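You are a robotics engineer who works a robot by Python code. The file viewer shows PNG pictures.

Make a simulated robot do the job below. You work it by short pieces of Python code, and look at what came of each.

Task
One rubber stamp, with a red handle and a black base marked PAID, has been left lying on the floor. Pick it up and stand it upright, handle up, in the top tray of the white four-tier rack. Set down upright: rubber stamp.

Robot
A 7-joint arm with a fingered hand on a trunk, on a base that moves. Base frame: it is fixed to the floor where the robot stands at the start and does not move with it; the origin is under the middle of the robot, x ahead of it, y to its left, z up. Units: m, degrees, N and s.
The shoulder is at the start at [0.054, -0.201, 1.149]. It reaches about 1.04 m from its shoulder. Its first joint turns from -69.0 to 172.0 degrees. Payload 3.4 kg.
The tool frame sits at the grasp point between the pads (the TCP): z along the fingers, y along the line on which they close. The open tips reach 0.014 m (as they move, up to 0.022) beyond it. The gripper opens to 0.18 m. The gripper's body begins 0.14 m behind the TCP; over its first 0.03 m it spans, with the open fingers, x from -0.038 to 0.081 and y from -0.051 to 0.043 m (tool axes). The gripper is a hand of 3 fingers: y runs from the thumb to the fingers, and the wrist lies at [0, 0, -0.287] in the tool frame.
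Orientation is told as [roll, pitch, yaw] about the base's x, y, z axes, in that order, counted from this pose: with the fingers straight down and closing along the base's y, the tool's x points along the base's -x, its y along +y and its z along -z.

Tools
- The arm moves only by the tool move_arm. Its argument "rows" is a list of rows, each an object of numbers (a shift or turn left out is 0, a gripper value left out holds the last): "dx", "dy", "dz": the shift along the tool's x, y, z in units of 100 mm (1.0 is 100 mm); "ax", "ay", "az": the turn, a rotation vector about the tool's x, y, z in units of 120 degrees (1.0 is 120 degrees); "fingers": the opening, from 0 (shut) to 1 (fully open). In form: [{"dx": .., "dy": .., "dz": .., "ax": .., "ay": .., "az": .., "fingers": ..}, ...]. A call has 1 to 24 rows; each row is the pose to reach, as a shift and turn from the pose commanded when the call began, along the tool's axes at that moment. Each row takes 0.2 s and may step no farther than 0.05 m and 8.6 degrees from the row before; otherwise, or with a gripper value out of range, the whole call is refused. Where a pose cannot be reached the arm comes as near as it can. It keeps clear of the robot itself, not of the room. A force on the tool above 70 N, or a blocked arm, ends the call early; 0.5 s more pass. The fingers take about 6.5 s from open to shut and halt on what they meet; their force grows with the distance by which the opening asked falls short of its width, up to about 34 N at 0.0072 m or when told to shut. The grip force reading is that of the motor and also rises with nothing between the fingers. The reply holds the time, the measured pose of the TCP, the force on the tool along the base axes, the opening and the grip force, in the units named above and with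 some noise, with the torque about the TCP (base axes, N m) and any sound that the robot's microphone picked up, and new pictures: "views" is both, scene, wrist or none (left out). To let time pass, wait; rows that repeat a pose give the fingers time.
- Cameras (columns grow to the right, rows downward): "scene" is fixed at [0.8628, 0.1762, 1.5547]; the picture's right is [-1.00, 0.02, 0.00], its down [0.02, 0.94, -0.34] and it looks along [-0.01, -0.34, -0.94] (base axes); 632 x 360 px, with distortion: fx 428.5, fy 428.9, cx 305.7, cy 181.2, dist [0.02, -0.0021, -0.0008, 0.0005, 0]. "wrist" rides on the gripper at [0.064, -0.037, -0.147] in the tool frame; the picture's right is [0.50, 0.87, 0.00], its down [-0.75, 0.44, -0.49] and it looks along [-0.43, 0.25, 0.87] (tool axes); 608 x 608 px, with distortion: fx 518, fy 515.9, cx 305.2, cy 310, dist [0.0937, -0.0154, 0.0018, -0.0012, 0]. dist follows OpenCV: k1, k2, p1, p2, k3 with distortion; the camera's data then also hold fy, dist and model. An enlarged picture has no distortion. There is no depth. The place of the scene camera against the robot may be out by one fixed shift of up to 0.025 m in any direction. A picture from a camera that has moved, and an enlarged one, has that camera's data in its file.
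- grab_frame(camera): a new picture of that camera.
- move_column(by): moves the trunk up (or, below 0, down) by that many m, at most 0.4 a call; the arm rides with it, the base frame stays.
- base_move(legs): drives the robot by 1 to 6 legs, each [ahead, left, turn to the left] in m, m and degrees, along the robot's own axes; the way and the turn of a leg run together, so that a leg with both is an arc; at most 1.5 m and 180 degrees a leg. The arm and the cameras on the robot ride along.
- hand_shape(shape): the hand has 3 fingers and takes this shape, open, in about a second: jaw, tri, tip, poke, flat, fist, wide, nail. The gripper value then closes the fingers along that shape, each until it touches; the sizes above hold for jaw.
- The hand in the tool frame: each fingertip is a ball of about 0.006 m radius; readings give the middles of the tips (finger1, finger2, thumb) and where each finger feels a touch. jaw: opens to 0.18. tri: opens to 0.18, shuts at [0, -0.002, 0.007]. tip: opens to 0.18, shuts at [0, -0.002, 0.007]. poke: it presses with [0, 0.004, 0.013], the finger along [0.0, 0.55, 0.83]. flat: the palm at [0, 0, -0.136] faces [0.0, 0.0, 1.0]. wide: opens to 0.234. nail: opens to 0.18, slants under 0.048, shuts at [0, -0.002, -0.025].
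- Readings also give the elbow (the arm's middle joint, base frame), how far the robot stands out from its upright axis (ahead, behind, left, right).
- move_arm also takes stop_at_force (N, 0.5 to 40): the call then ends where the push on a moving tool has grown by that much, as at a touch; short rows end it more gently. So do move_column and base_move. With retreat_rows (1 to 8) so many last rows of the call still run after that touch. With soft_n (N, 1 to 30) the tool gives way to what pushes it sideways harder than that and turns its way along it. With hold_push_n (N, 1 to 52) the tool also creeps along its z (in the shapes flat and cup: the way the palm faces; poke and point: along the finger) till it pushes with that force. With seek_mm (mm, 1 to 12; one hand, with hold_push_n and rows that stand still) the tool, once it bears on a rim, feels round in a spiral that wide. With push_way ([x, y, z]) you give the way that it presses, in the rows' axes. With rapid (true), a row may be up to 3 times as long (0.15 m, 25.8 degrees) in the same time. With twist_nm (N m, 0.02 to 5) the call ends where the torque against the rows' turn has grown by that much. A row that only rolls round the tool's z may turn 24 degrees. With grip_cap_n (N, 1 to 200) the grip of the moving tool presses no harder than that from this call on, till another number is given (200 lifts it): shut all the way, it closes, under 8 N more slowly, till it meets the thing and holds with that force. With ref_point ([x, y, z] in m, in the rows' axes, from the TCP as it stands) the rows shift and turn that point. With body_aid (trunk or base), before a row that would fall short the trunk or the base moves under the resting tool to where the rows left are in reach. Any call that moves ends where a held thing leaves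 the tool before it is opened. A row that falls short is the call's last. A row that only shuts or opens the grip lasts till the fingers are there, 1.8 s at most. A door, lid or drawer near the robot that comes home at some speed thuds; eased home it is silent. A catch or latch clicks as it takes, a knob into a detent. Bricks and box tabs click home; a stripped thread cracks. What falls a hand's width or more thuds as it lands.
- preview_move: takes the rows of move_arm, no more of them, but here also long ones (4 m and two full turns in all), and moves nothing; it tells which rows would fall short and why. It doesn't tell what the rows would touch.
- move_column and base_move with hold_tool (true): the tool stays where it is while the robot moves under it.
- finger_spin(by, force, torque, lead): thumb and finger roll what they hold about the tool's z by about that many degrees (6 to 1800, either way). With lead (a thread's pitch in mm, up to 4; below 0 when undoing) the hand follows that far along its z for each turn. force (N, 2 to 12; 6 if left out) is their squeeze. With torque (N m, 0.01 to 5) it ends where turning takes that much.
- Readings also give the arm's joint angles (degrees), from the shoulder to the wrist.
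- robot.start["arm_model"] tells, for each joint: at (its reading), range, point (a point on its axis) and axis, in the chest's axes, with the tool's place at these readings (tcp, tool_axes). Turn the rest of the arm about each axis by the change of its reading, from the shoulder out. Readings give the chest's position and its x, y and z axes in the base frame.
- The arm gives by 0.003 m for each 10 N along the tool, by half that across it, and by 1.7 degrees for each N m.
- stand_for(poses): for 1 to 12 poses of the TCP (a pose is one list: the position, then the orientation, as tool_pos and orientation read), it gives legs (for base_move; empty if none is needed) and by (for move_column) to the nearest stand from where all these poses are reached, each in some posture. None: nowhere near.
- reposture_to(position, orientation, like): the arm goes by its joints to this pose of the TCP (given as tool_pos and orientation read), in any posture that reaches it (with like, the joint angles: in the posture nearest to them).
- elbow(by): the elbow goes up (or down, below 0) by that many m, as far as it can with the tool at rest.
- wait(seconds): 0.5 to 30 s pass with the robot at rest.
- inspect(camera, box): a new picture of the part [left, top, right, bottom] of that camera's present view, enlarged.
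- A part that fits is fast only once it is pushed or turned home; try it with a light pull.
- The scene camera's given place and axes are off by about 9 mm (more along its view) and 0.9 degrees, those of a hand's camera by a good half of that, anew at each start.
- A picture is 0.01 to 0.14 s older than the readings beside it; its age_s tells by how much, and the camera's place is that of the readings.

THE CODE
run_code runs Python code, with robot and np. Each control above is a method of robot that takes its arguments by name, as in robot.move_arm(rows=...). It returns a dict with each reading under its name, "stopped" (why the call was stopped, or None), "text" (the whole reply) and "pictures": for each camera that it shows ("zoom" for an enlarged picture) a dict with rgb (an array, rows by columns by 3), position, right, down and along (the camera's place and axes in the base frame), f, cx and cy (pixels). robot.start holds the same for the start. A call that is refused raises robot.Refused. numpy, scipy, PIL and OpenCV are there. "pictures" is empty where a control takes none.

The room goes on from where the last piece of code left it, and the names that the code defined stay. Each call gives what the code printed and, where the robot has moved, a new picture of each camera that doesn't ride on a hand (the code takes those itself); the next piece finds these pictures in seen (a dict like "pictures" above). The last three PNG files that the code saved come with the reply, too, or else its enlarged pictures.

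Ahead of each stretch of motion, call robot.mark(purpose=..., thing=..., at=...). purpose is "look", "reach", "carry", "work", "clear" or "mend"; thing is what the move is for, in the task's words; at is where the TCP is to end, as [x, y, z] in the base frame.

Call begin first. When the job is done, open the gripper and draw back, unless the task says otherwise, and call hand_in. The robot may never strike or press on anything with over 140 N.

Request:
begin()

```text
The code runs in /workdir/runs/start0.
clock: 0.0
tool_pos: [0.4498, -0.3163, 0.9116]
orientation: [0.1, 0.1, 0.1]
wrist_force: [0.5, -0.8, 0.3]
moment: [0.0, 0.02, 0.01]
grip_width: 0.1797
grasp_force: 0.0
shape: jaw
fingertips: [[0.0836, 0.0482, 0.0075], [-0.083, 0.0475, 0.0066], [0.0005, -0.0958, 0.0066]]
joint angles: [58.0, 63.6, -32.9, 112.5, -98.0, 115.7, 128.7]
elbow: [0.2171, -0.5379, 1.0528]
trunk travel left (down, up): [-0.257, 0.285]
robot x, y, heading: [-0.0019, -0.0034, 0.3]
stands out: [0.549, 0.287, 0.257, 0.628]
chest position: [0.0383, -0.0062, 1.15]
chest axes: [[0.993, 0.0006, -0.1182], [0.0, 1.0, 0.0053], [0.1182, -0.0053, 0.993]]
at 0 s; pictures: scene
```

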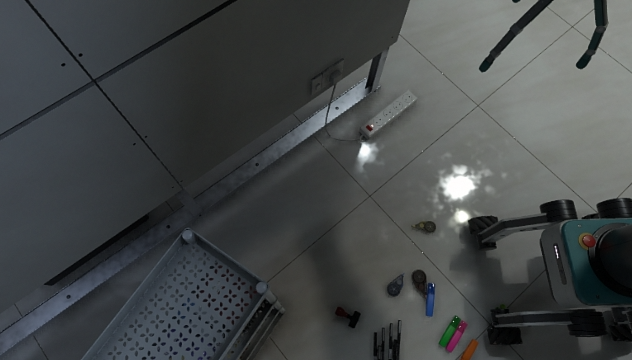

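```python
import json
from PIL import Image
s=robot.start
for k,v in s.items():
    if k not in('pictures',): print(k, v)
p=s['pictures']['scene']
print({k:v for k,v in p.items() if k!='rgb'})
Image.fromarray(p['rgb']).resize((1896,1080),Image.LANCZOS).save('a.png')
z=robot.inspect(camera='scene',box=[310,280,410,350])
print(z['text'])
print({k:v for k,v in z['pictures']['zoom'].items() if k!='rgb'}, z['pictures']['zoom']['rgb'].shape)
Image.fromarray(z['pictures']['zoom']['rgb']).save('b.png')
w=robot.grab_frame(camera='wrist')
print({k:v for k,v in w['pictures']['wrist'].items() if k!='rgb'})
Image.fromarray(w['pictures']['wrist']['rgb']).save('c.png')
```

```text
stopped None
text clock: 0.0
tool_pos: [0.4498, -0.3163, 0.9116]
orientation: [0.1, 0.1, 0.1]
wrist_force: [0.5, -0.8, 0.3]
moment: [0.0, 0.02, 0.01]
grip_width: 0.1797
grasp_force: 0.0
shape: jaw
fingertips: [[0.0836, 0.0482, 0.0075], [-0.083, 0.0475, 0.0066], [0.0005, -0.0958, 0.0066]]
joint angles: [58.0, 63.6, -32.9, 112.5, -98.0, 115.7, 128.7]
elbow: [0.2171, -0.5379, 1.0528]
trunk travel left (down, up): [-0.257, 0.285]
robot x, y, heading: [-0.0019, -0.0034, 0.3]
stands out: [0.549, 0.287, 0.257, 0.628]
chest position: [0.0383, -0.0062, 1.15]
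chest axes: [[0.993, 0.0006, -0.1182], [0.0, 1.0, 0.0053], [0.1182, -0.0053, 0.993]]
clock 0.0
tool_pos [0.4498, -0.3163, 0.9116]
orientation [0.1, 0.1, 0.1]
wrist_force [0.5, -0.8, 0.3]
moment [0.0, 0.02, 0.01]
grip_width 0.1797
grasp_force 0.0
shape jaw
fingertips [[0.0836, 0.0482, 0.0075], [-0.083, 0.0475, 0.0066], [0.0005, -0.0958, 0.0066]]
joint angles [58.0, 63.6, -32.9, 112.5, -98.0, 115.7, 128.7]
elbow [0.2171, -0.5379, 1.0528]
trunk travel left (down, up) [-0.257, 0.285]
robot x, y, heading [-0.0019, -0.0034, 0.3]
stands out [0.549, 0.287, 0.257, 0.628]
chest position [0.0383, -0.0062, 1.15]
chest axes [[0.993, 0.0006, -0.1182], [0.0, 1.0, 0.0053], [0.1182, -0.0053, 0.993]]
arm_model {'at': [58.03, 63.62, -32.87, 112.52, -98.01, 115.71, 128.74], 'range': [[-66.0, 170.0], [-23.0, 147.0], [-147.0, 147.0], [2.0, 144.0], [-164.0, 164.0], [-115.0, 115.0], [-172.0, 172.0]], 'point': [[0.0165, -0.1199, 0.001], [0.0164, -0.1948, 0.0013], [0.06, -0.2984, -0.0251], [0.189, -0.5323, -0.0723], [0.2842, -0.4914, -0.0156], [0.3991, -0.3023, 0.102], [0.4057, -0.3029, 0.0474]], 'axis': [[-0.0006, -1.0, 0.0053], [-0.5269, -0.0042, -0.8499], [0.3771, -0.8973, -0.2294], [-0.3537, -0.3685, 0.8597], [0.6462, 0.5683, 0.5094], [-0.6203, 0.7799, -0.0831], [0.1201, -0.0102, -0.9927]], 'slides': [False, False, False, False, False, False, False], 'tcp': [0.4336, -0.3053, -0.1832], 'tool_axes': [[-0.9928, -0.0001, -0.1202], [0.0011, 0.9999, -0.0101], [0.1201, -0.0102, -0.9927]]}
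{'position': array([0.8628, 0.1762, 1.5547]), 'right': array([-0.9999,  0.0166,  0.    ]), 'down': array([ 0.0156,  0.9412, -0.3375]), 'along': array([-0.0056, -0.3374, -0.9413]), 'f': 428.5, 'cx': 305.7, 'cy': 181.2, 'fy': 428.9, 'dist': array([ 0.02  , -0.0021, -0.0008,  0.0005,  0.    ]), 'model': 'radial', 'age_s': 0.097}
5.13 times; it has an f, cx and cy of its own
{'position': array([0.8628, 0.1762, 1.5547]), 'right': array([-0.9999,  0.0166,  0.    ]), 'down': array([ 0.0156,  0.9412, -0.3375]), 'along': array([-0.0056, -0.3374, -0.9413]), 'f': 2196.4, 'cx': 38.2, 'cy': -505.3, 'age_s': 0.097} (357, 632, 3)
{'position': array([ 0.3866, -0.3516,  1.0588]), 'right': array([-4.997e-01,  8.662e-01, -6.000e-04]), 'down': array([0.7544, 0.4356, 0.4912]), 'along': array([ 0.4257,  0.245 , -0.8711]), 'f': 518.0, 'cx': 305.2, 'cy': 310.0, 'fy': 515.9, 'dist': array([ 0.0937, -0.0154,  0.0018, -0.0012,  0.    ]), 'model': 'radial', 'age_s': 0.096}
at 0 s; pictures: a.png, b.png, c.png
```

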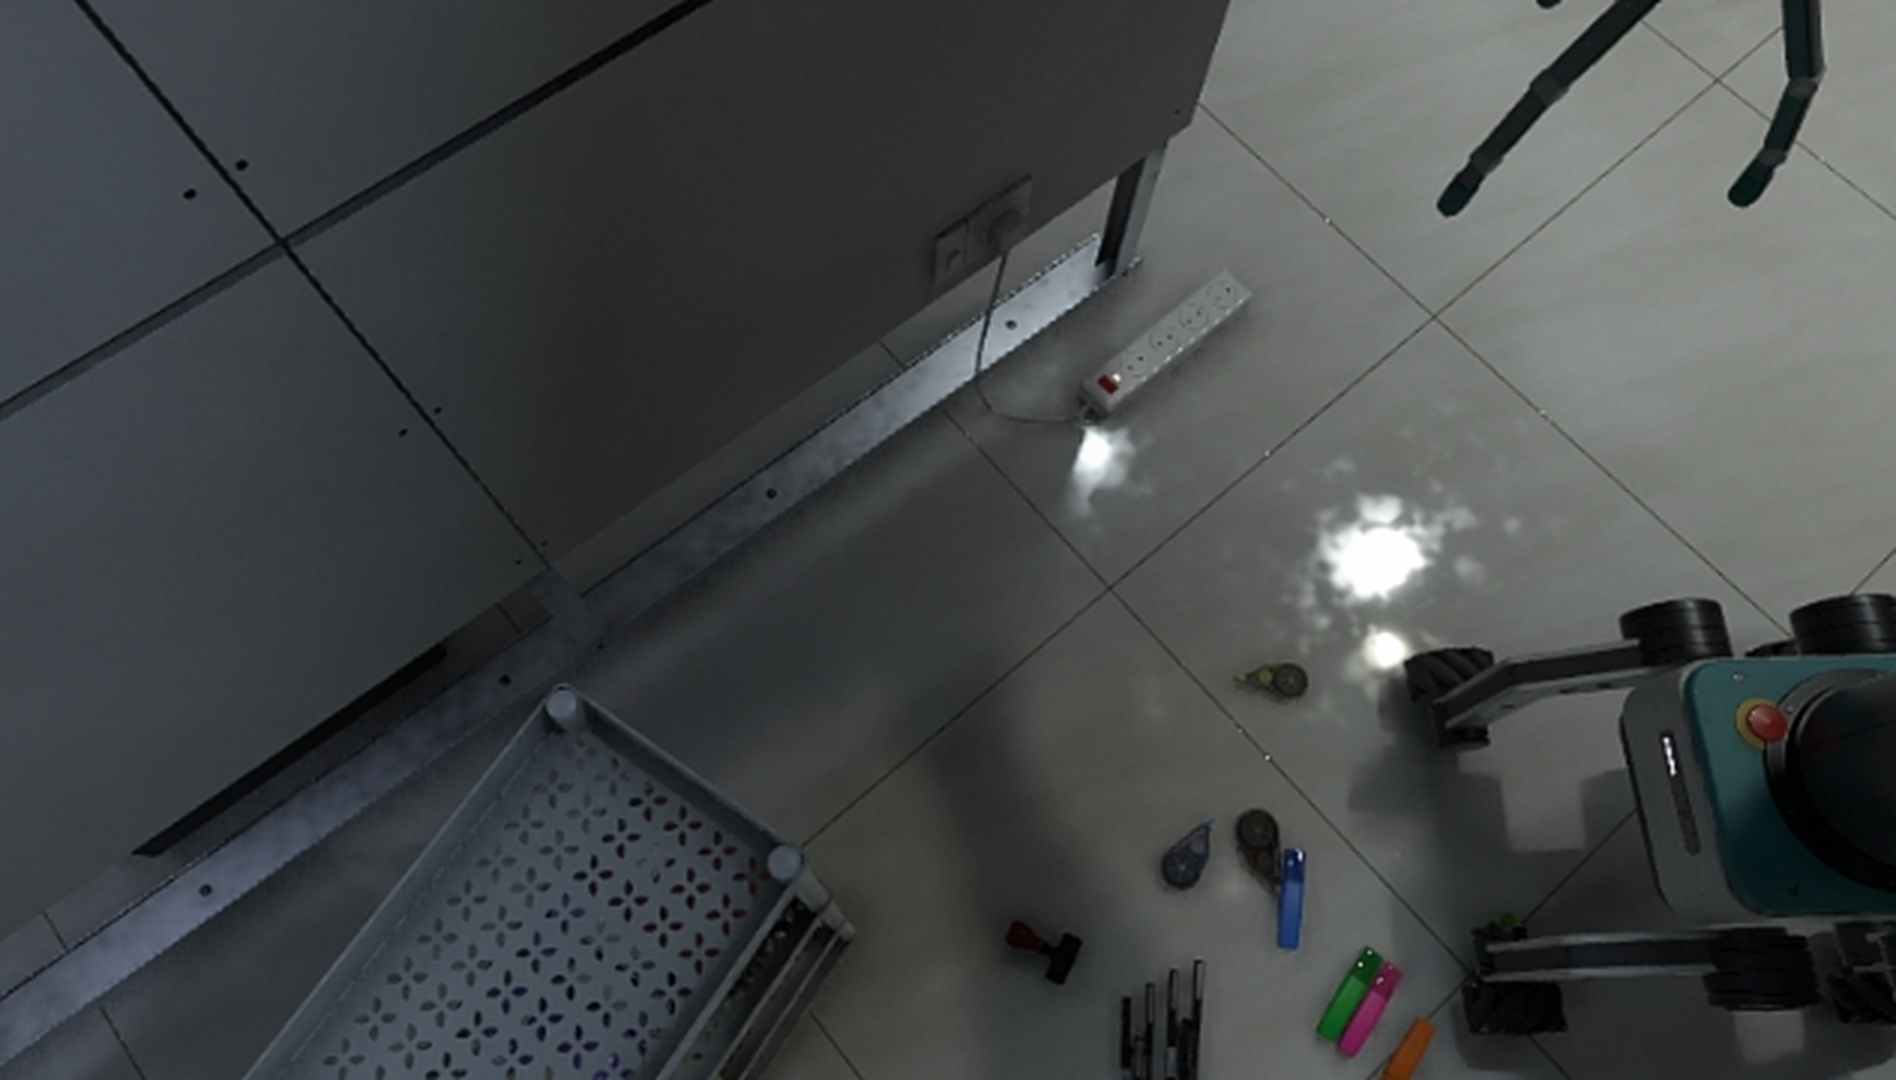

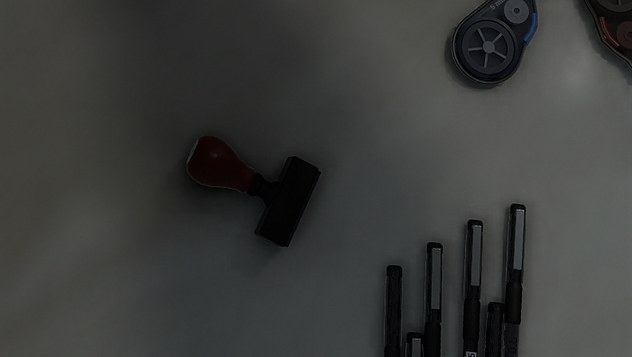

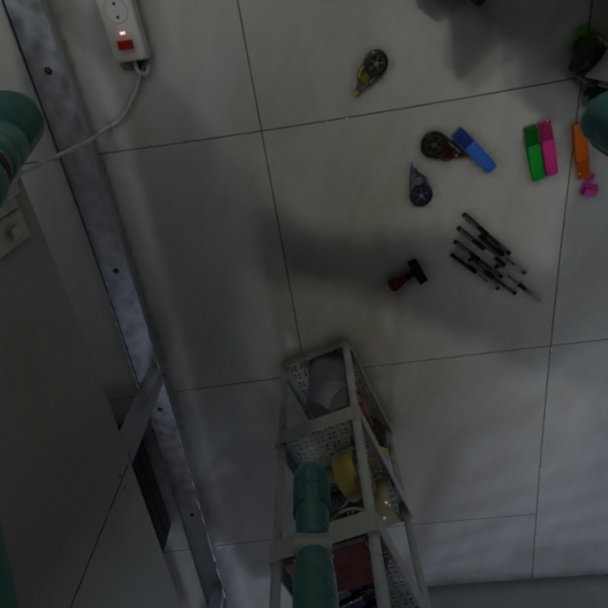

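```python
import cv2
from scipy.spatial.transform import Rotation as Rot
def ray(p,u,v):
    if 'dist' in p and p.get('dist') is not None:
        K=np.array([[p['f'],0,p['cx']],[0,p.get('fy',p['f']),p['cy']],[0,0,1]])
        x,y=cv2.undistortPoints(np.array([[[u,v]]],float),K,np.array(p['dist'],float))[0,0]
    else:
        x=(u-p['cx'])/p['f']; y=(v-p['cy'])/p.get('fy',p['f'])
    d=x*np.array(p['right'])+y*np.array(p['down'])+np.array(p['along'])
    return np.array(p['position']),d/np.linalg.norm(d)
def onz(p,u,v,z=0):
    o,d=ray(p,u,v); return o+d*(z-o[2])/d[2]
def proj(p,P):
    P=np.atleast_2d(P).astype(float)-np.array(p['position'])
    c=np.stack([P@np.array(p['right']),P@np.array(p['down']),P@np.array(p['along'])],1)
    K=np.array([[p['f'],0,p['cx']],[0,p.get('fy',p['f']),p['cy']],[0,0,1]])
    d=np.array(p['dist'],float) if p.get('dist') is not None else np.zeros(5)
    return cv2.projectPoints(c,np.zeros(3),np.zeros(3),K,d)[0][:,0]
def tri(obs):
    A=np.zeros((3,3));b=np.zeros(3);rs=[]
    for p,u,v in obs:
        o,d=ray(p,u,v);M=np.eye(3)-np.outer(d,d);A+=M;b+=M@o;rs.append((o,d,M))
    X=np.linalg.solve(A,b)
    return X,[float(np.linalg.norm(M@(X-o))) for o,d,M in rs]
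def bright(rgb,g=0.55,sc=1):
    im=(255*(rgb/255.)**g).astype(np.uint8)
    im=Image.fromarray(im)
    if sc!=1: im=im.resize((int(im.width*sc),int(im.height*sc)),Image.LANCZOS)
    return im
def zoom(cam,box):
    return robot.inspect(camera=cam,box=box)['pictures']['zoom']
np.set_printoptions(precision=4,suppress=True)
S0=p; W0=w['pictures']['wrist']
zs=zoom('scene',[298,290,404,350]); zw=zoom('wrist',[358,224,460,326])
bright(zs['rgb'],sc=2).save('a.png'); bright(zw['rgb'],sc=2).save('b.png')
zr=zoom('wrist',[200,320,488,608]); bright(zr['rgb'],sc=2).save('c.png')
print(zs['rgb'].shape,zw['rgb'].shape)
```

```text
(357, 632, 3) (608, 608, 3)
at 0 s; pictures: a.png, b.png, c.png
```

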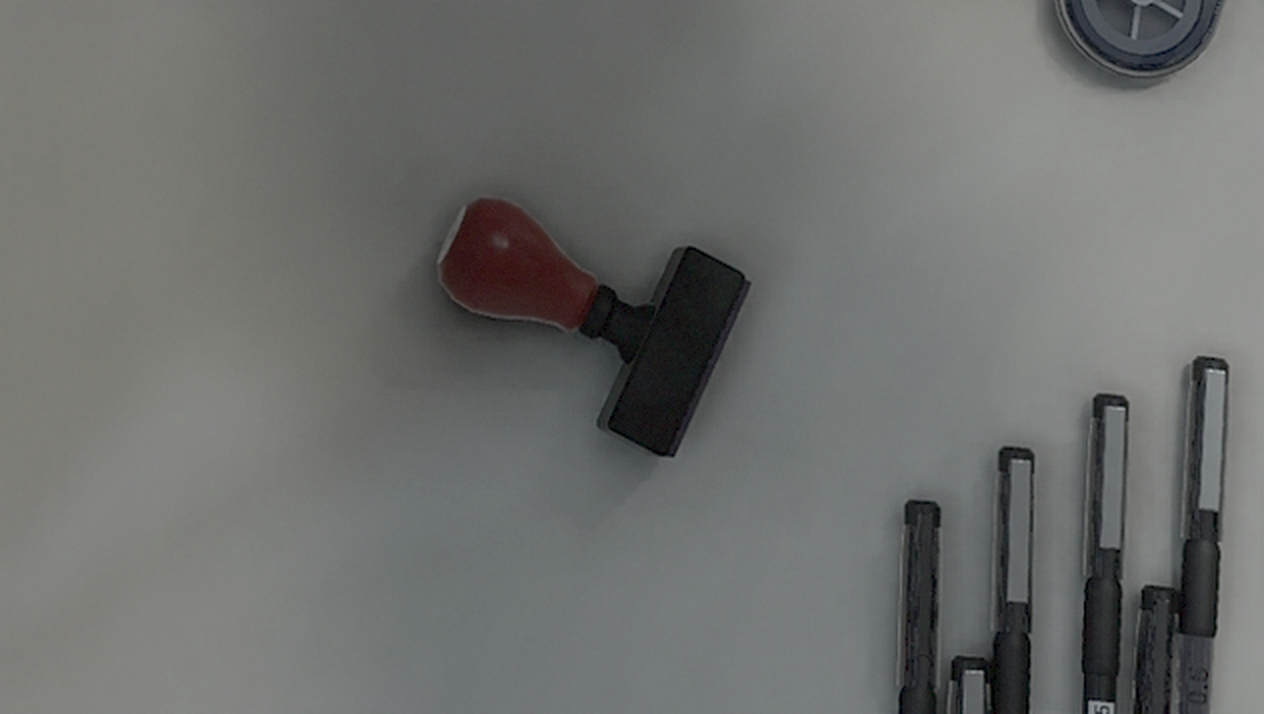

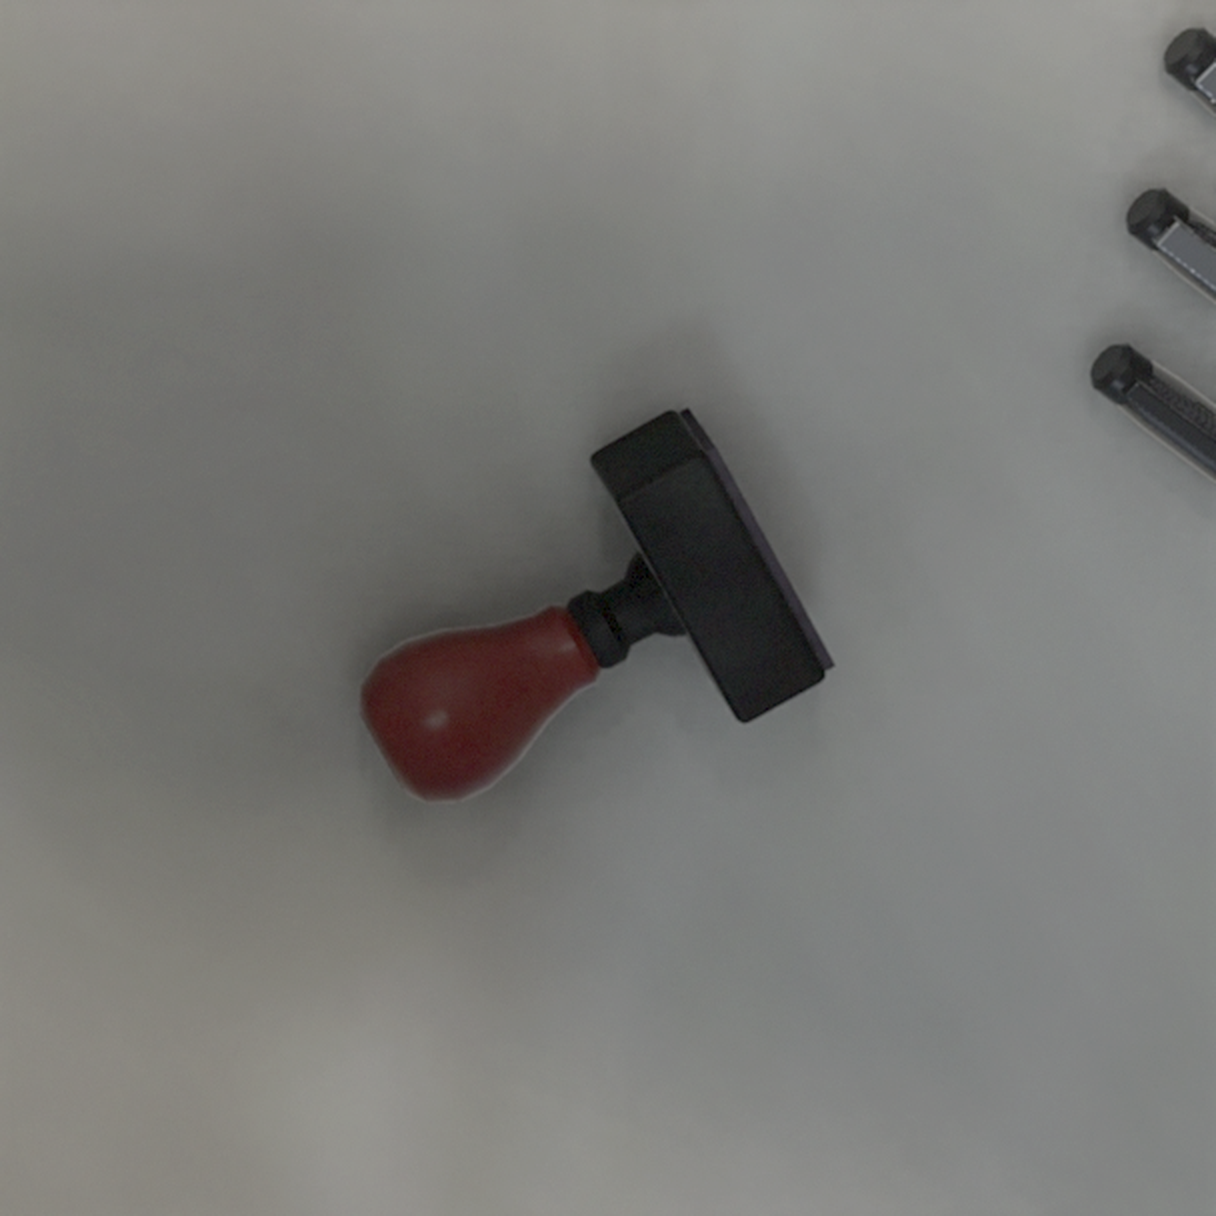

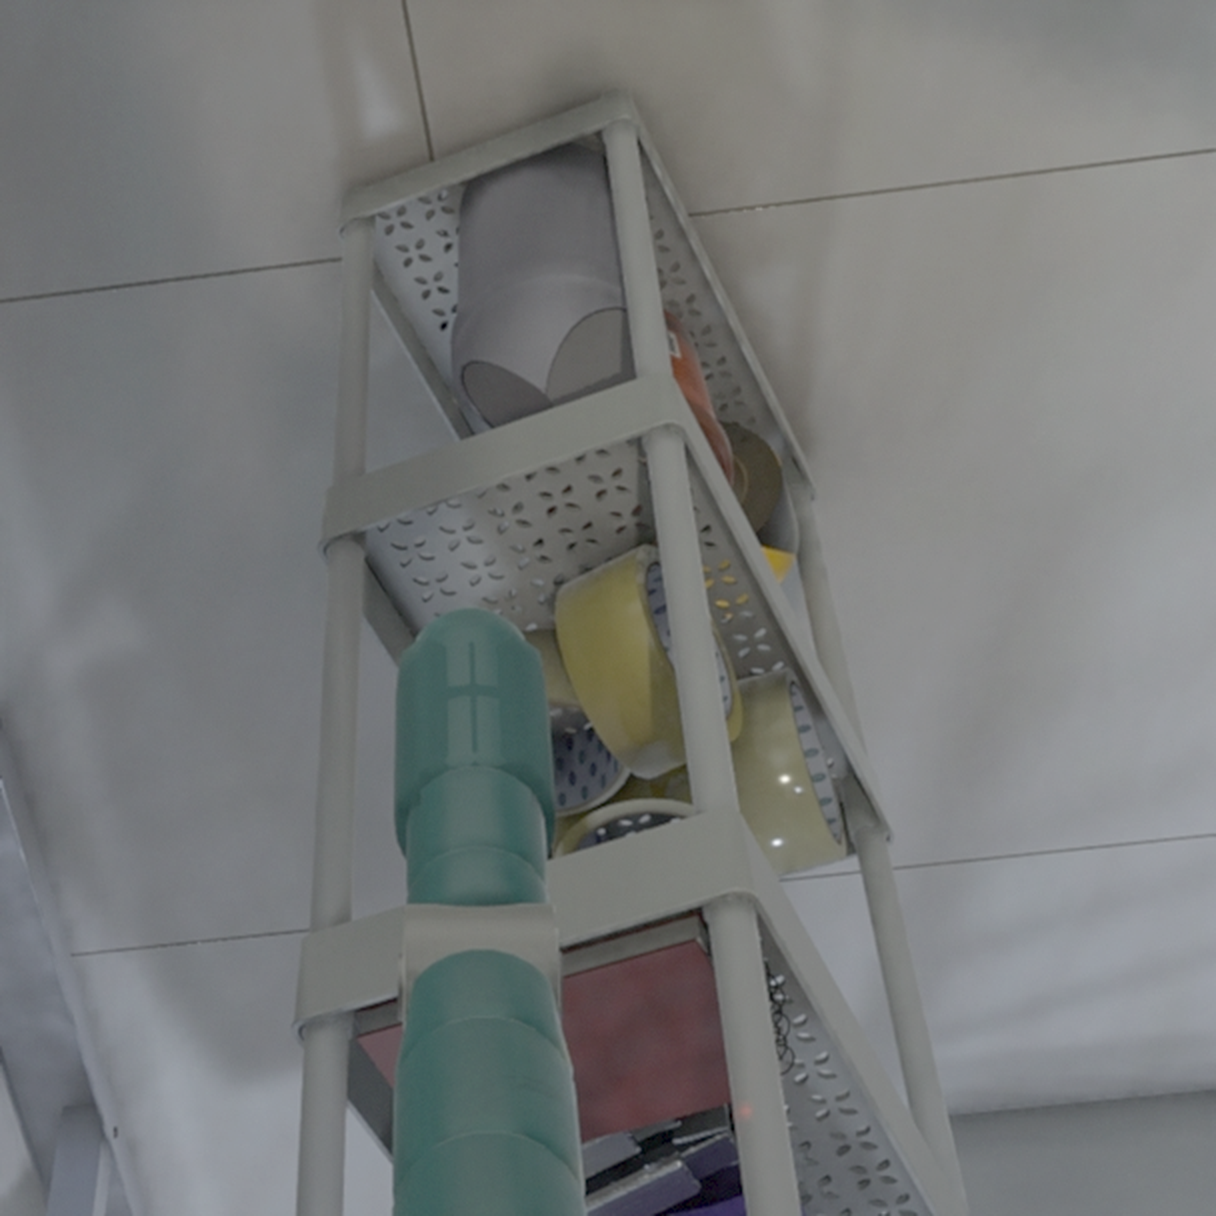

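```python
def f(p,pts,z,sc=2):
    for n,(u,v) in pts.items(): print(n,onz(p,u/sc,v/sc,z))
print('scene')
f(zs,dict(knobtop=(452,236),knobc=(497,258),neck=(592,308),k1=(525,207),k2=(470,310)),0.014)
f(zs,dict(b1=(688,246),b2=(748,279),b3=(672,458),b4=(606,427)),0.026)
print('wrist')
f(zw,dict(knobtop=(380,750),knobc=(447,714),neck=(585,638),k1=(408,637),k2=(486,790)),0.014)
f(zw,dict(b1=(619,500),b2=(705,452),b3=(826,678),b4=(742,722)),0.026)
f(zw,dict(b1l=(591,458),b2l=(675,410)),0.00)
for n,a,b in [('b1',(688,246),(619,500)),('b2',(745,277),(705,452)),('b3',(668,457),(826,678)),('b4',(606,427),(742,722)),('knobc',(497,258),(447,714))]:
    print(n,tri([(zs,a[0]/2,a[1]/2),(zw,b[0]/2,b[1]/2)]))
# floor crossing
print('cross',onz(S0,1110/3,588/3),onz(W0,262,130))
print('rack wrist foot',onz(zr,620/2,92/2),onz(zr,350/2,192/2))
print('rack scene foot',onz(S0,850/3,935/3))
z1=zoom('scene',[80,220,326,360]); bright(z1['rgb'],sc=2.5).save('a.png')
bright(S0['rgb'],sc=3).save('b.png'); bright(W0['rgb'],sc=2).save('c.png')
```

```text
scene
knobtop [0.7575 0.0956 0.014 ]
knobc [0.7448 0.1019 0.014 ]
neck [0.7181 0.1161 0.014 ]
k1 [0.7361 0.0879 0.014 ]
k2 [0.7532 0.1161 0.014 ]
b1 [0.6909 0.1001 0.026 ]
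b2 [0.6743 0.1094 0.026 ]
b3 [0.6986 0.1574 0.026 ]
b4 [0.7169 0.1488 0.026 ]
wrist
knobtop [0.7504 0.0767 0.014 ]
knobc [0.7378 0.0834 0.014 ]
neck [0.7117 0.0967 0.014 ]
k1 [0.7281 0.0678 0.014 ]
k2 [0.7473 0.099  0.014 ]
b1 [0.6818 0.0806 0.026 ]
b2 [0.6661 0.0885 0.026 ]
b3 [0.6922 0.1352 0.026 ]
b4 [0.7075 0.1271 0.026 ]
b1l [0.6849 0.0818 0.    ]
b2l [0.669  0.0897 0.    ]
b1 (array([ 0.6893,  0.0966, -0.0077]), [0.00288299166513507, 0.002882991665134945])
b2 (array([ 0.6732,  0.1054, -0.0087]), [0.003087637587623009, 0.0030876375876230325])
b3 (array([ 0.6993,  0.1541, -0.0082]), [0.004113630813986965, 0.0041136308139867244])
b4 (array([ 0.7161,  0.146 , -0.0098]), [0.0034189035923824812, 0.0034189035923824383])
knobc (array([ 0.7452,  0.0981, -0.0158]), [0.0035230571798251825, 0.0035230571798252584])
cross [ 0.6099 -0.3172  0.    ] [ 0.5964 -0.3281  0.    ]
rack wrist foot [0.9238 0.0722 0.    ] [ 1.0614 -0.0275  0.    ]
rack scene foot [0.9392 0.0983 0.    ]
at 0 s; pictures: a.png, b.png, c.png
```

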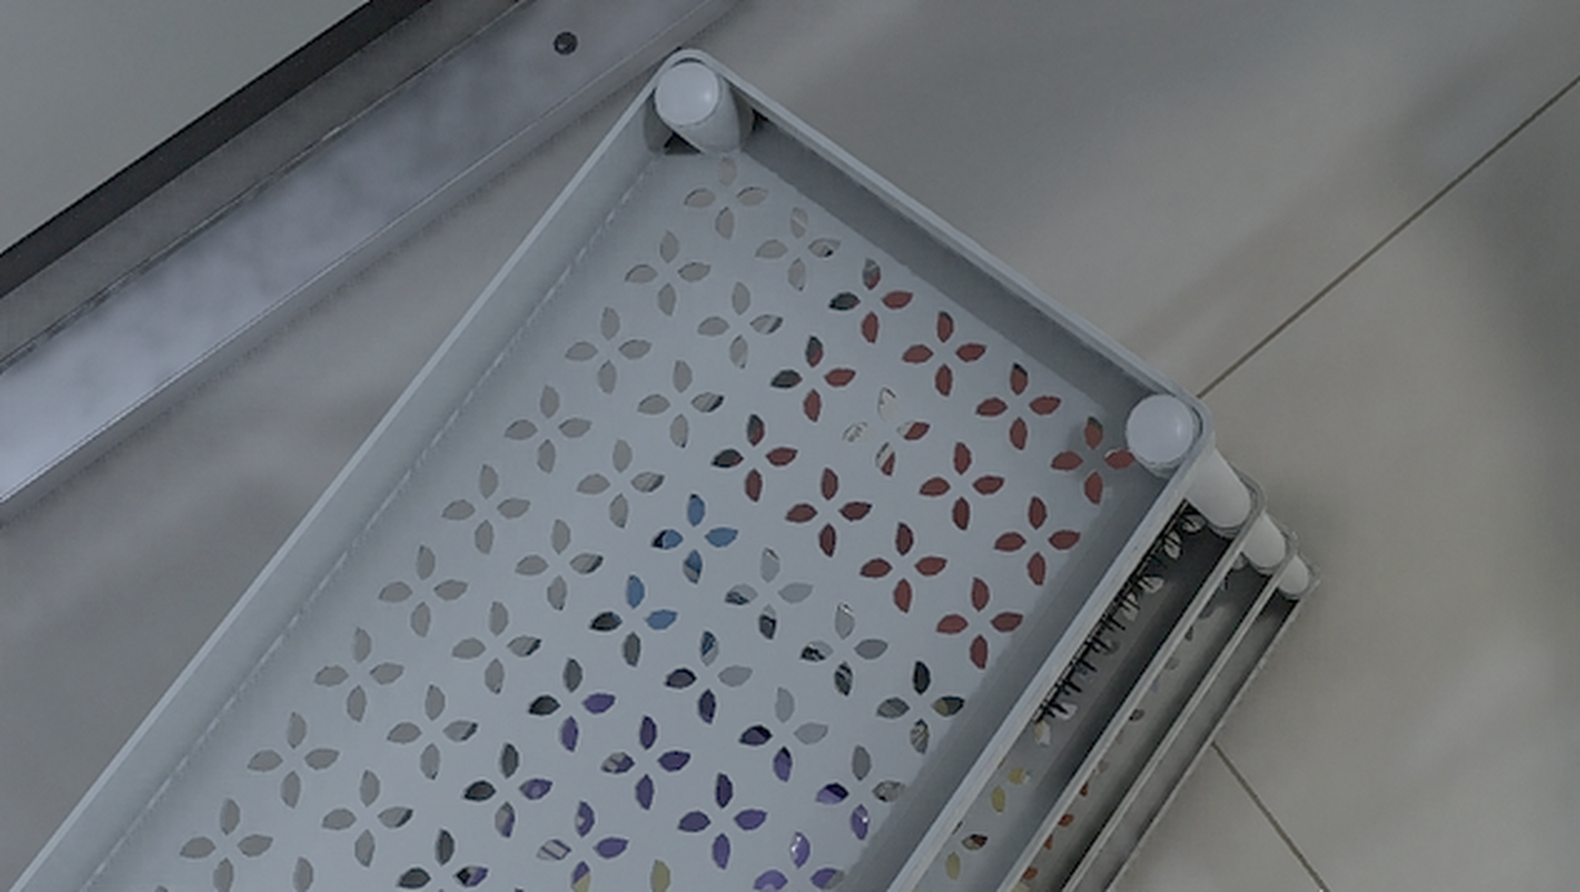

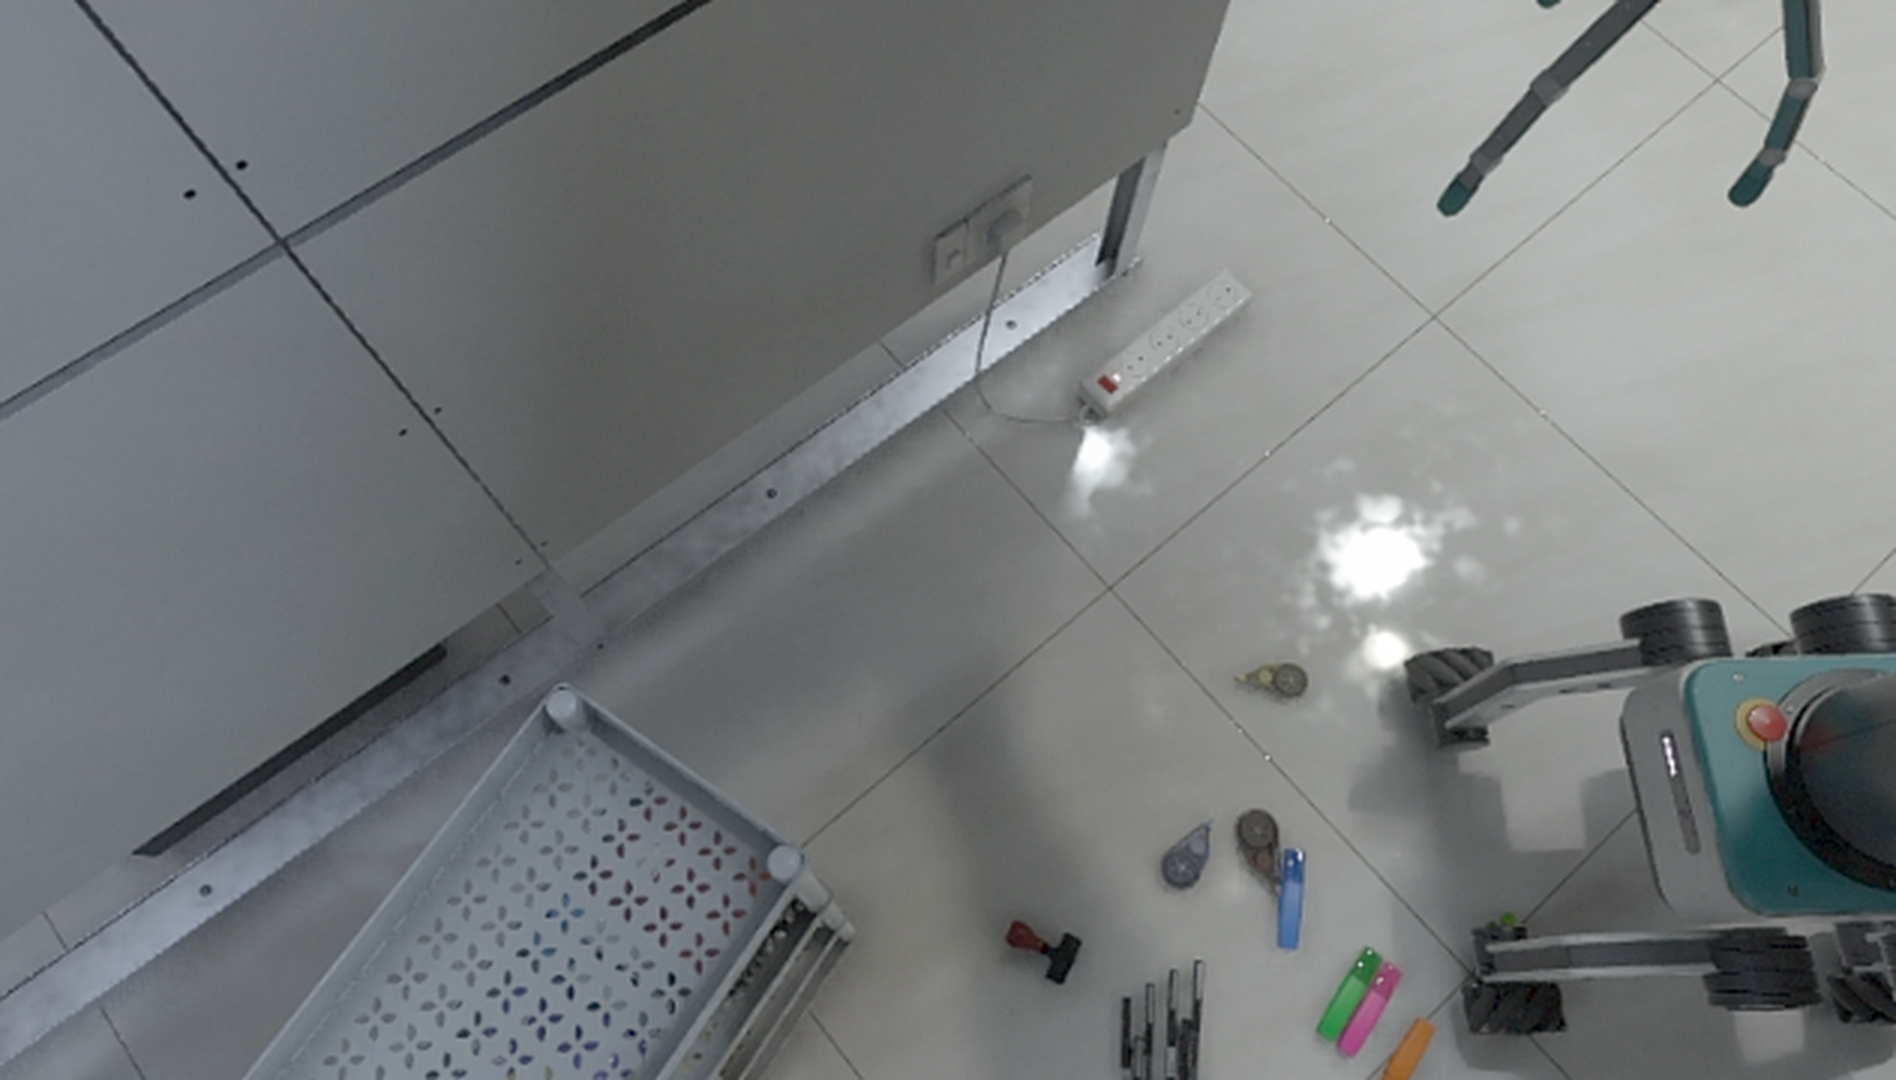

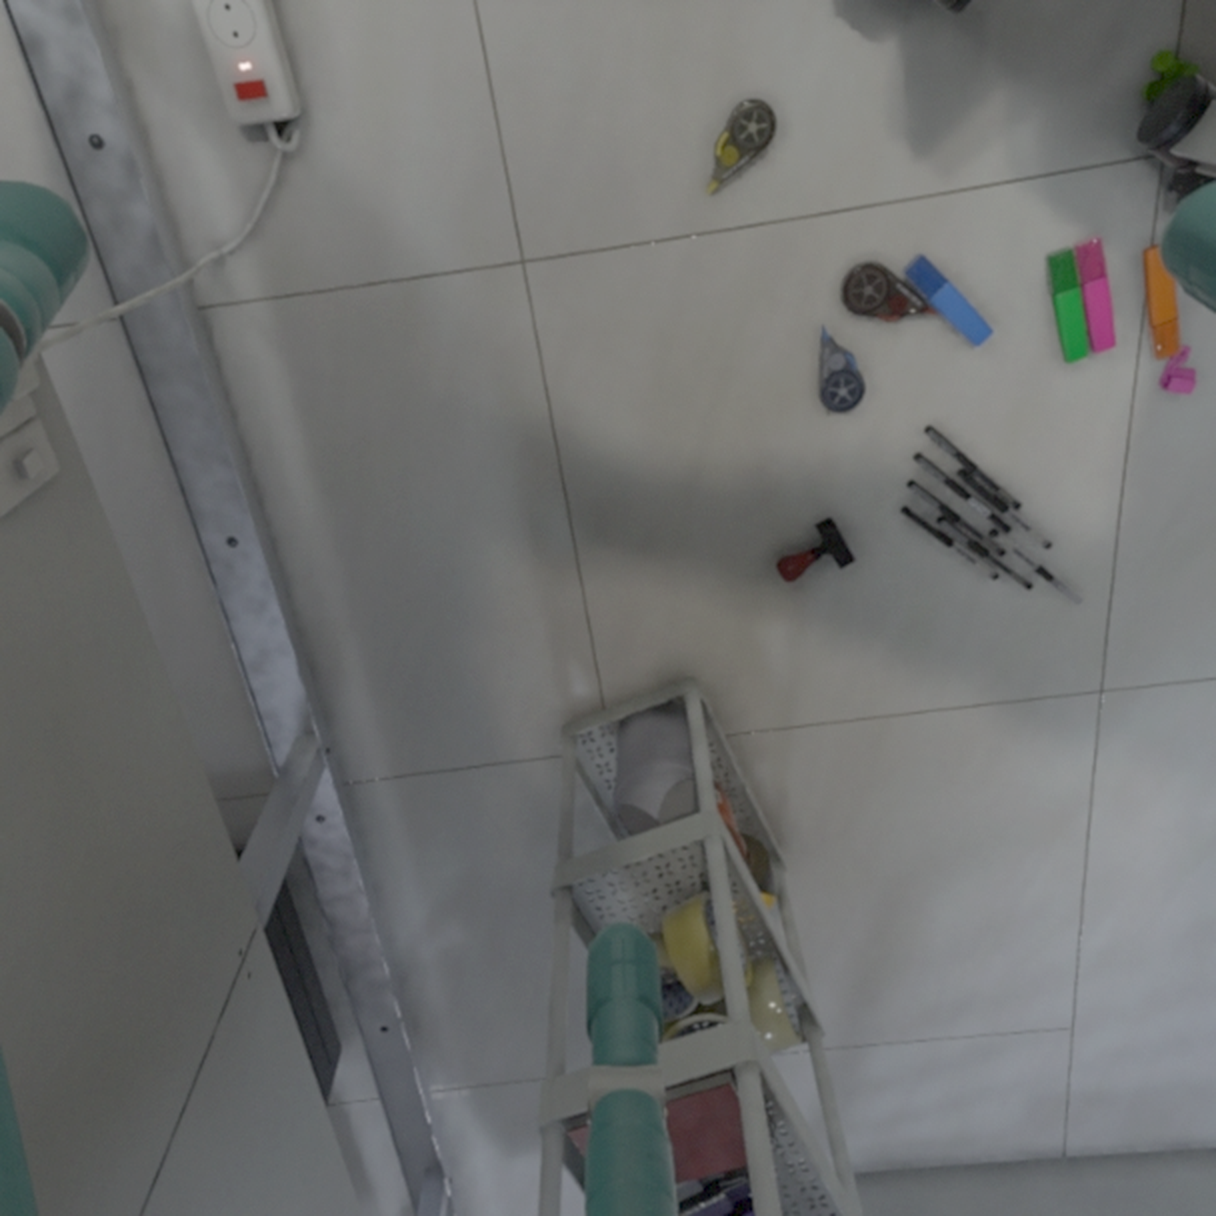

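```python
R0=np.diag([-1.,1,-1])
def o2R(o): return Rot.from_euler('xyz',o,degrees=True).as_matrix()@R0
def R2o(R): return Rot.from_matrix(R@R0.T).as_euler('xyz',degrees=True)
Z=np.array([0,0,1.])
def pickR(u,th):
    t=np.radians(th); z=-np.cos(t)*Z-np.sin(t)*u; y=-(np.cos(t)*u-np.sin(t)*Z); return np.stack([np.cross(y,z),y,z],1)
u=np.array([0.89,-0.455,0]);u/=np.linalg.norm(u)
K=np.array([0.74,0.088,0.0165])
for th in (-20,0,10,20,25,30):
    R=pickR(u,th); P=K-0.007*R[:,2]
    r=robot.stand_for(poses=[list(map(float,P))+list(map(float,R2o(R)))])
    print(th,R2o(R),r['text'] if r else r)
# rack heights along near corner
def onvert(p,uv,xy):
    o,d=ray(p,*uv); t=((np.array(xy)-o[:2])@d[:2])/(d[:2]@d[:2]); return o+t*d
for v in [(620,92),(622,120),(660,372),(664,424),(722,812),(728,892)]:
    print(v,onvert(zr,(v[0]/2,v[1]/2),(0.9238,0.0722)))
for v in [(350,192),(350,220),(335,480),(335,535),(318,925),(312,1017)]:
    print(v,onvert(zr,(v[0]/2,v[1]/2),(1.0614,-0.0275)))
for zt in (0.7,0.75,0.8,0.85):
    print(zt,onz(z1,688/2.5,93/2.5,zt),onz(z1,1160/2.5,430/2.5,zt))
for n,(a,b) in dict(ytape1=(1235,680),ytape2=(1308,680),btape=(1185,860),brtape=(1257,830),blue1=(1295,850),blue2=(1290,947),green=(1372,950),pink=(1398,965),orange=(1428,1022),clip=(1508,918),strip1=(1100,420),strip2=(1250,295),wallfoot1=(1140,268),wallfoot2=(600,655),wallfoot3=(100,1005),wheelR=(1408,670),wheelL=(1465,1010)).items():
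    print(n,onz(S0,a/3,b/3,0.01))
```

```text
-20 [-20.       0.      62.9222] legs: [[0.375, 0.15, 0.0], [0.0, 0.0, 15.0]]
by: -0.2
0 [ 0.      0.     62.9222] legs: [[0.45, 0.15, 0.0]]
by: -0.2
10 [10.      0.     62.9222] legs: [[0.45, 0.15, 0.0]]
by: -0.2
20 [20.      0.     62.9222] legs: [[0.45, 0.15, 0.0]]
by: -0.2
25 [25.      0.     62.9222] legs: [[0.45, 0.075, 0.0], [0.0, 0.0, 15.0]]
by: -0.2
30 [30.      0.     62.9222] legs: [[0.6, 0.0, 0.0], [0.0, 0.0, 30.0]]
by: -0.2
(620, 92) [ 0.9238  0.0722 -0.    ]
(622, 120) [0.9243 0.0715 0.0287]
(660, 372) [0.9225 0.0739 0.2455]
(664, 424) [0.9232 0.0729 0.2819]
(722, 812) [0.9213 0.0753 0.4978]
(728, 892) [0.9223 0.0741 0.5324]
(350, 192) [ 1.0614 -0.0275 -0.    ]
(350, 220) [ 1.061  -0.0266  0.0276]
(335, 480) [ 1.0605 -0.0257  0.2428]
(335, 535) [ 1.0598 -0.0242  0.2803]
(318, 925) [ 1.0586 -0.0217  0.493 ]
(312, 1017) [ 1.0587 -0.0219  0.5326]
0.7 [ 1.0992 -0.0194  0.7   ] [0.9478 0.0873 0.7   ]
0.75 [ 1.0853 -0.0079  0.75  ] [0.9429 0.0925 0.75  ]
0.8 [1.0715 0.0035 0.8   ] [0.9379 0.0977 0.8   ]
0.85 [1.0577 0.0149 0.85  ] [0.9329 0.1029 0.85  ]
ytape1 [ 0.4663 -0.1932  0.01  ]
ytape2 [ 0.377  -0.1917  0.01  ]
btape [0.5465 0.0211 0.01  ]
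brtape [ 0.4587 -0.0121  0.01  ]
blue1 [0.4167 0.0115 0.01  ]
blue2 [0.4353 0.1196 0.01  ]
green [0.3424 0.1241 0.01  ]
pink [0.3152 0.1406 0.01  ]
orange [0.2906 0.2014 0.01  ]
clip [0.182  0.0911 0.01  ]
strip1 [ 0.6092 -0.5467  0.01  ]
strip2 [ 0.3925 -0.7306  0.01  ]
wallfoot1 [ 0.5395 -0.7758  0.01  ]
wallfoot2 [ 1.2483 -0.2377  0.01  ]
wallfoot3 [1.7801 0.1575 0.01  ]
wheelR [ 0.2531 -0.2024  0.01  ]
wheelL [0.2474 0.1893 0.01  ]
at 0 s; pictures: scene
```

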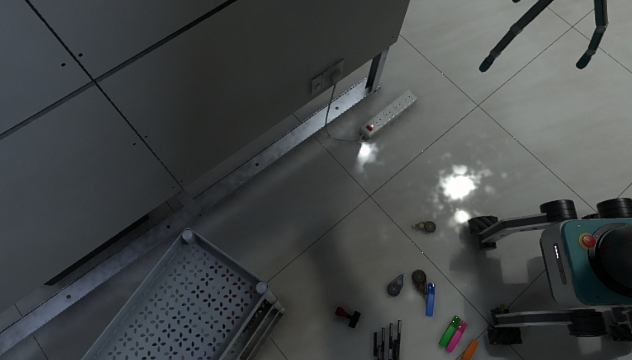

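```python
def ortho(p,x0=-0.6,x1=1.6,y0=-0.9,y1=1.3,res=0.002,z=0.005,grid=0.1):
    xs=np.arange(x0,x1,res); ys=np.arange(y1,y0,-res)
    X,Y=np.meshgrid(xs,ys); P=np.stack([X,Y,np.full_like(X,z)],-1)-np.array(p['position'])
    a=P@np.array(p['along']); x=P@np.array(p['right'])/a; y=P@np.array(p['down'])/a
    r2=x*x+y*y
    if p.get('dist') is not None:
        k1,k2,p1,p2,k3=p['dist']; c=1+k1*r2+k2*r2*r2
        x,y=x*c+2*p1*x*y+p2*(r2+2*x*x),y*c+p1*(r2+2*y*y)+2*p2*x*y
    U=p['f']*x+p['cx'];V=p.get('fy',p['f'])*y+p['cy']; bad=(a<=0)|(r2>1.2);U[bad]=-10
    im=cv2.remap(np.array(bright(p['rgb'])),U.astype(np.float32),V.astype(np.float32),cv2.INTER_CUBIC)
    ov=im.copy()
    for g in np.arange(np.ceil(x0/grid)*grid,x1,grid):
        c=int(round((g-x0)/res)); cv2.line(ov,(c,0),(c,im.shape[0]),(255,255,0),1)
    for g in np.arange(np.ceil(y0/grid)*grid,y1,grid):
        c=int(round((y1-g)/res)); cv2.line(ov,(0,c),(im.shape[1],c),(255,255,0),1)
    im=cv2.addWeighted(im,0.8,ov,0.2,0)
    for g in np.arange(np.ceil(x0/grid)*grid,x1,grid):
        cv2.putText(im,'%.2f'%g,(int((g-x0)/res)-14,12),0,0.38,(255,255,0),1)
    for g in np.arange(np.ceil(y0/grid)*grid,y1,grid):
        cv2.putText(im,'%.2f'%g,(0,int((y1-g)/res)+4),0,0.38,(255,255,0),1)
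    return im
Image.fromarray(ortho(W0)).save('a.png');Image.fromarray(ortho(S0)).save('b.png')
z2=zoom('scene',[420,190,632,360]); bright(z2['rgb'],sc=2.5).save('c.png')
```

```text
at 0 s; pictures: a.png, b.png, c.png
```

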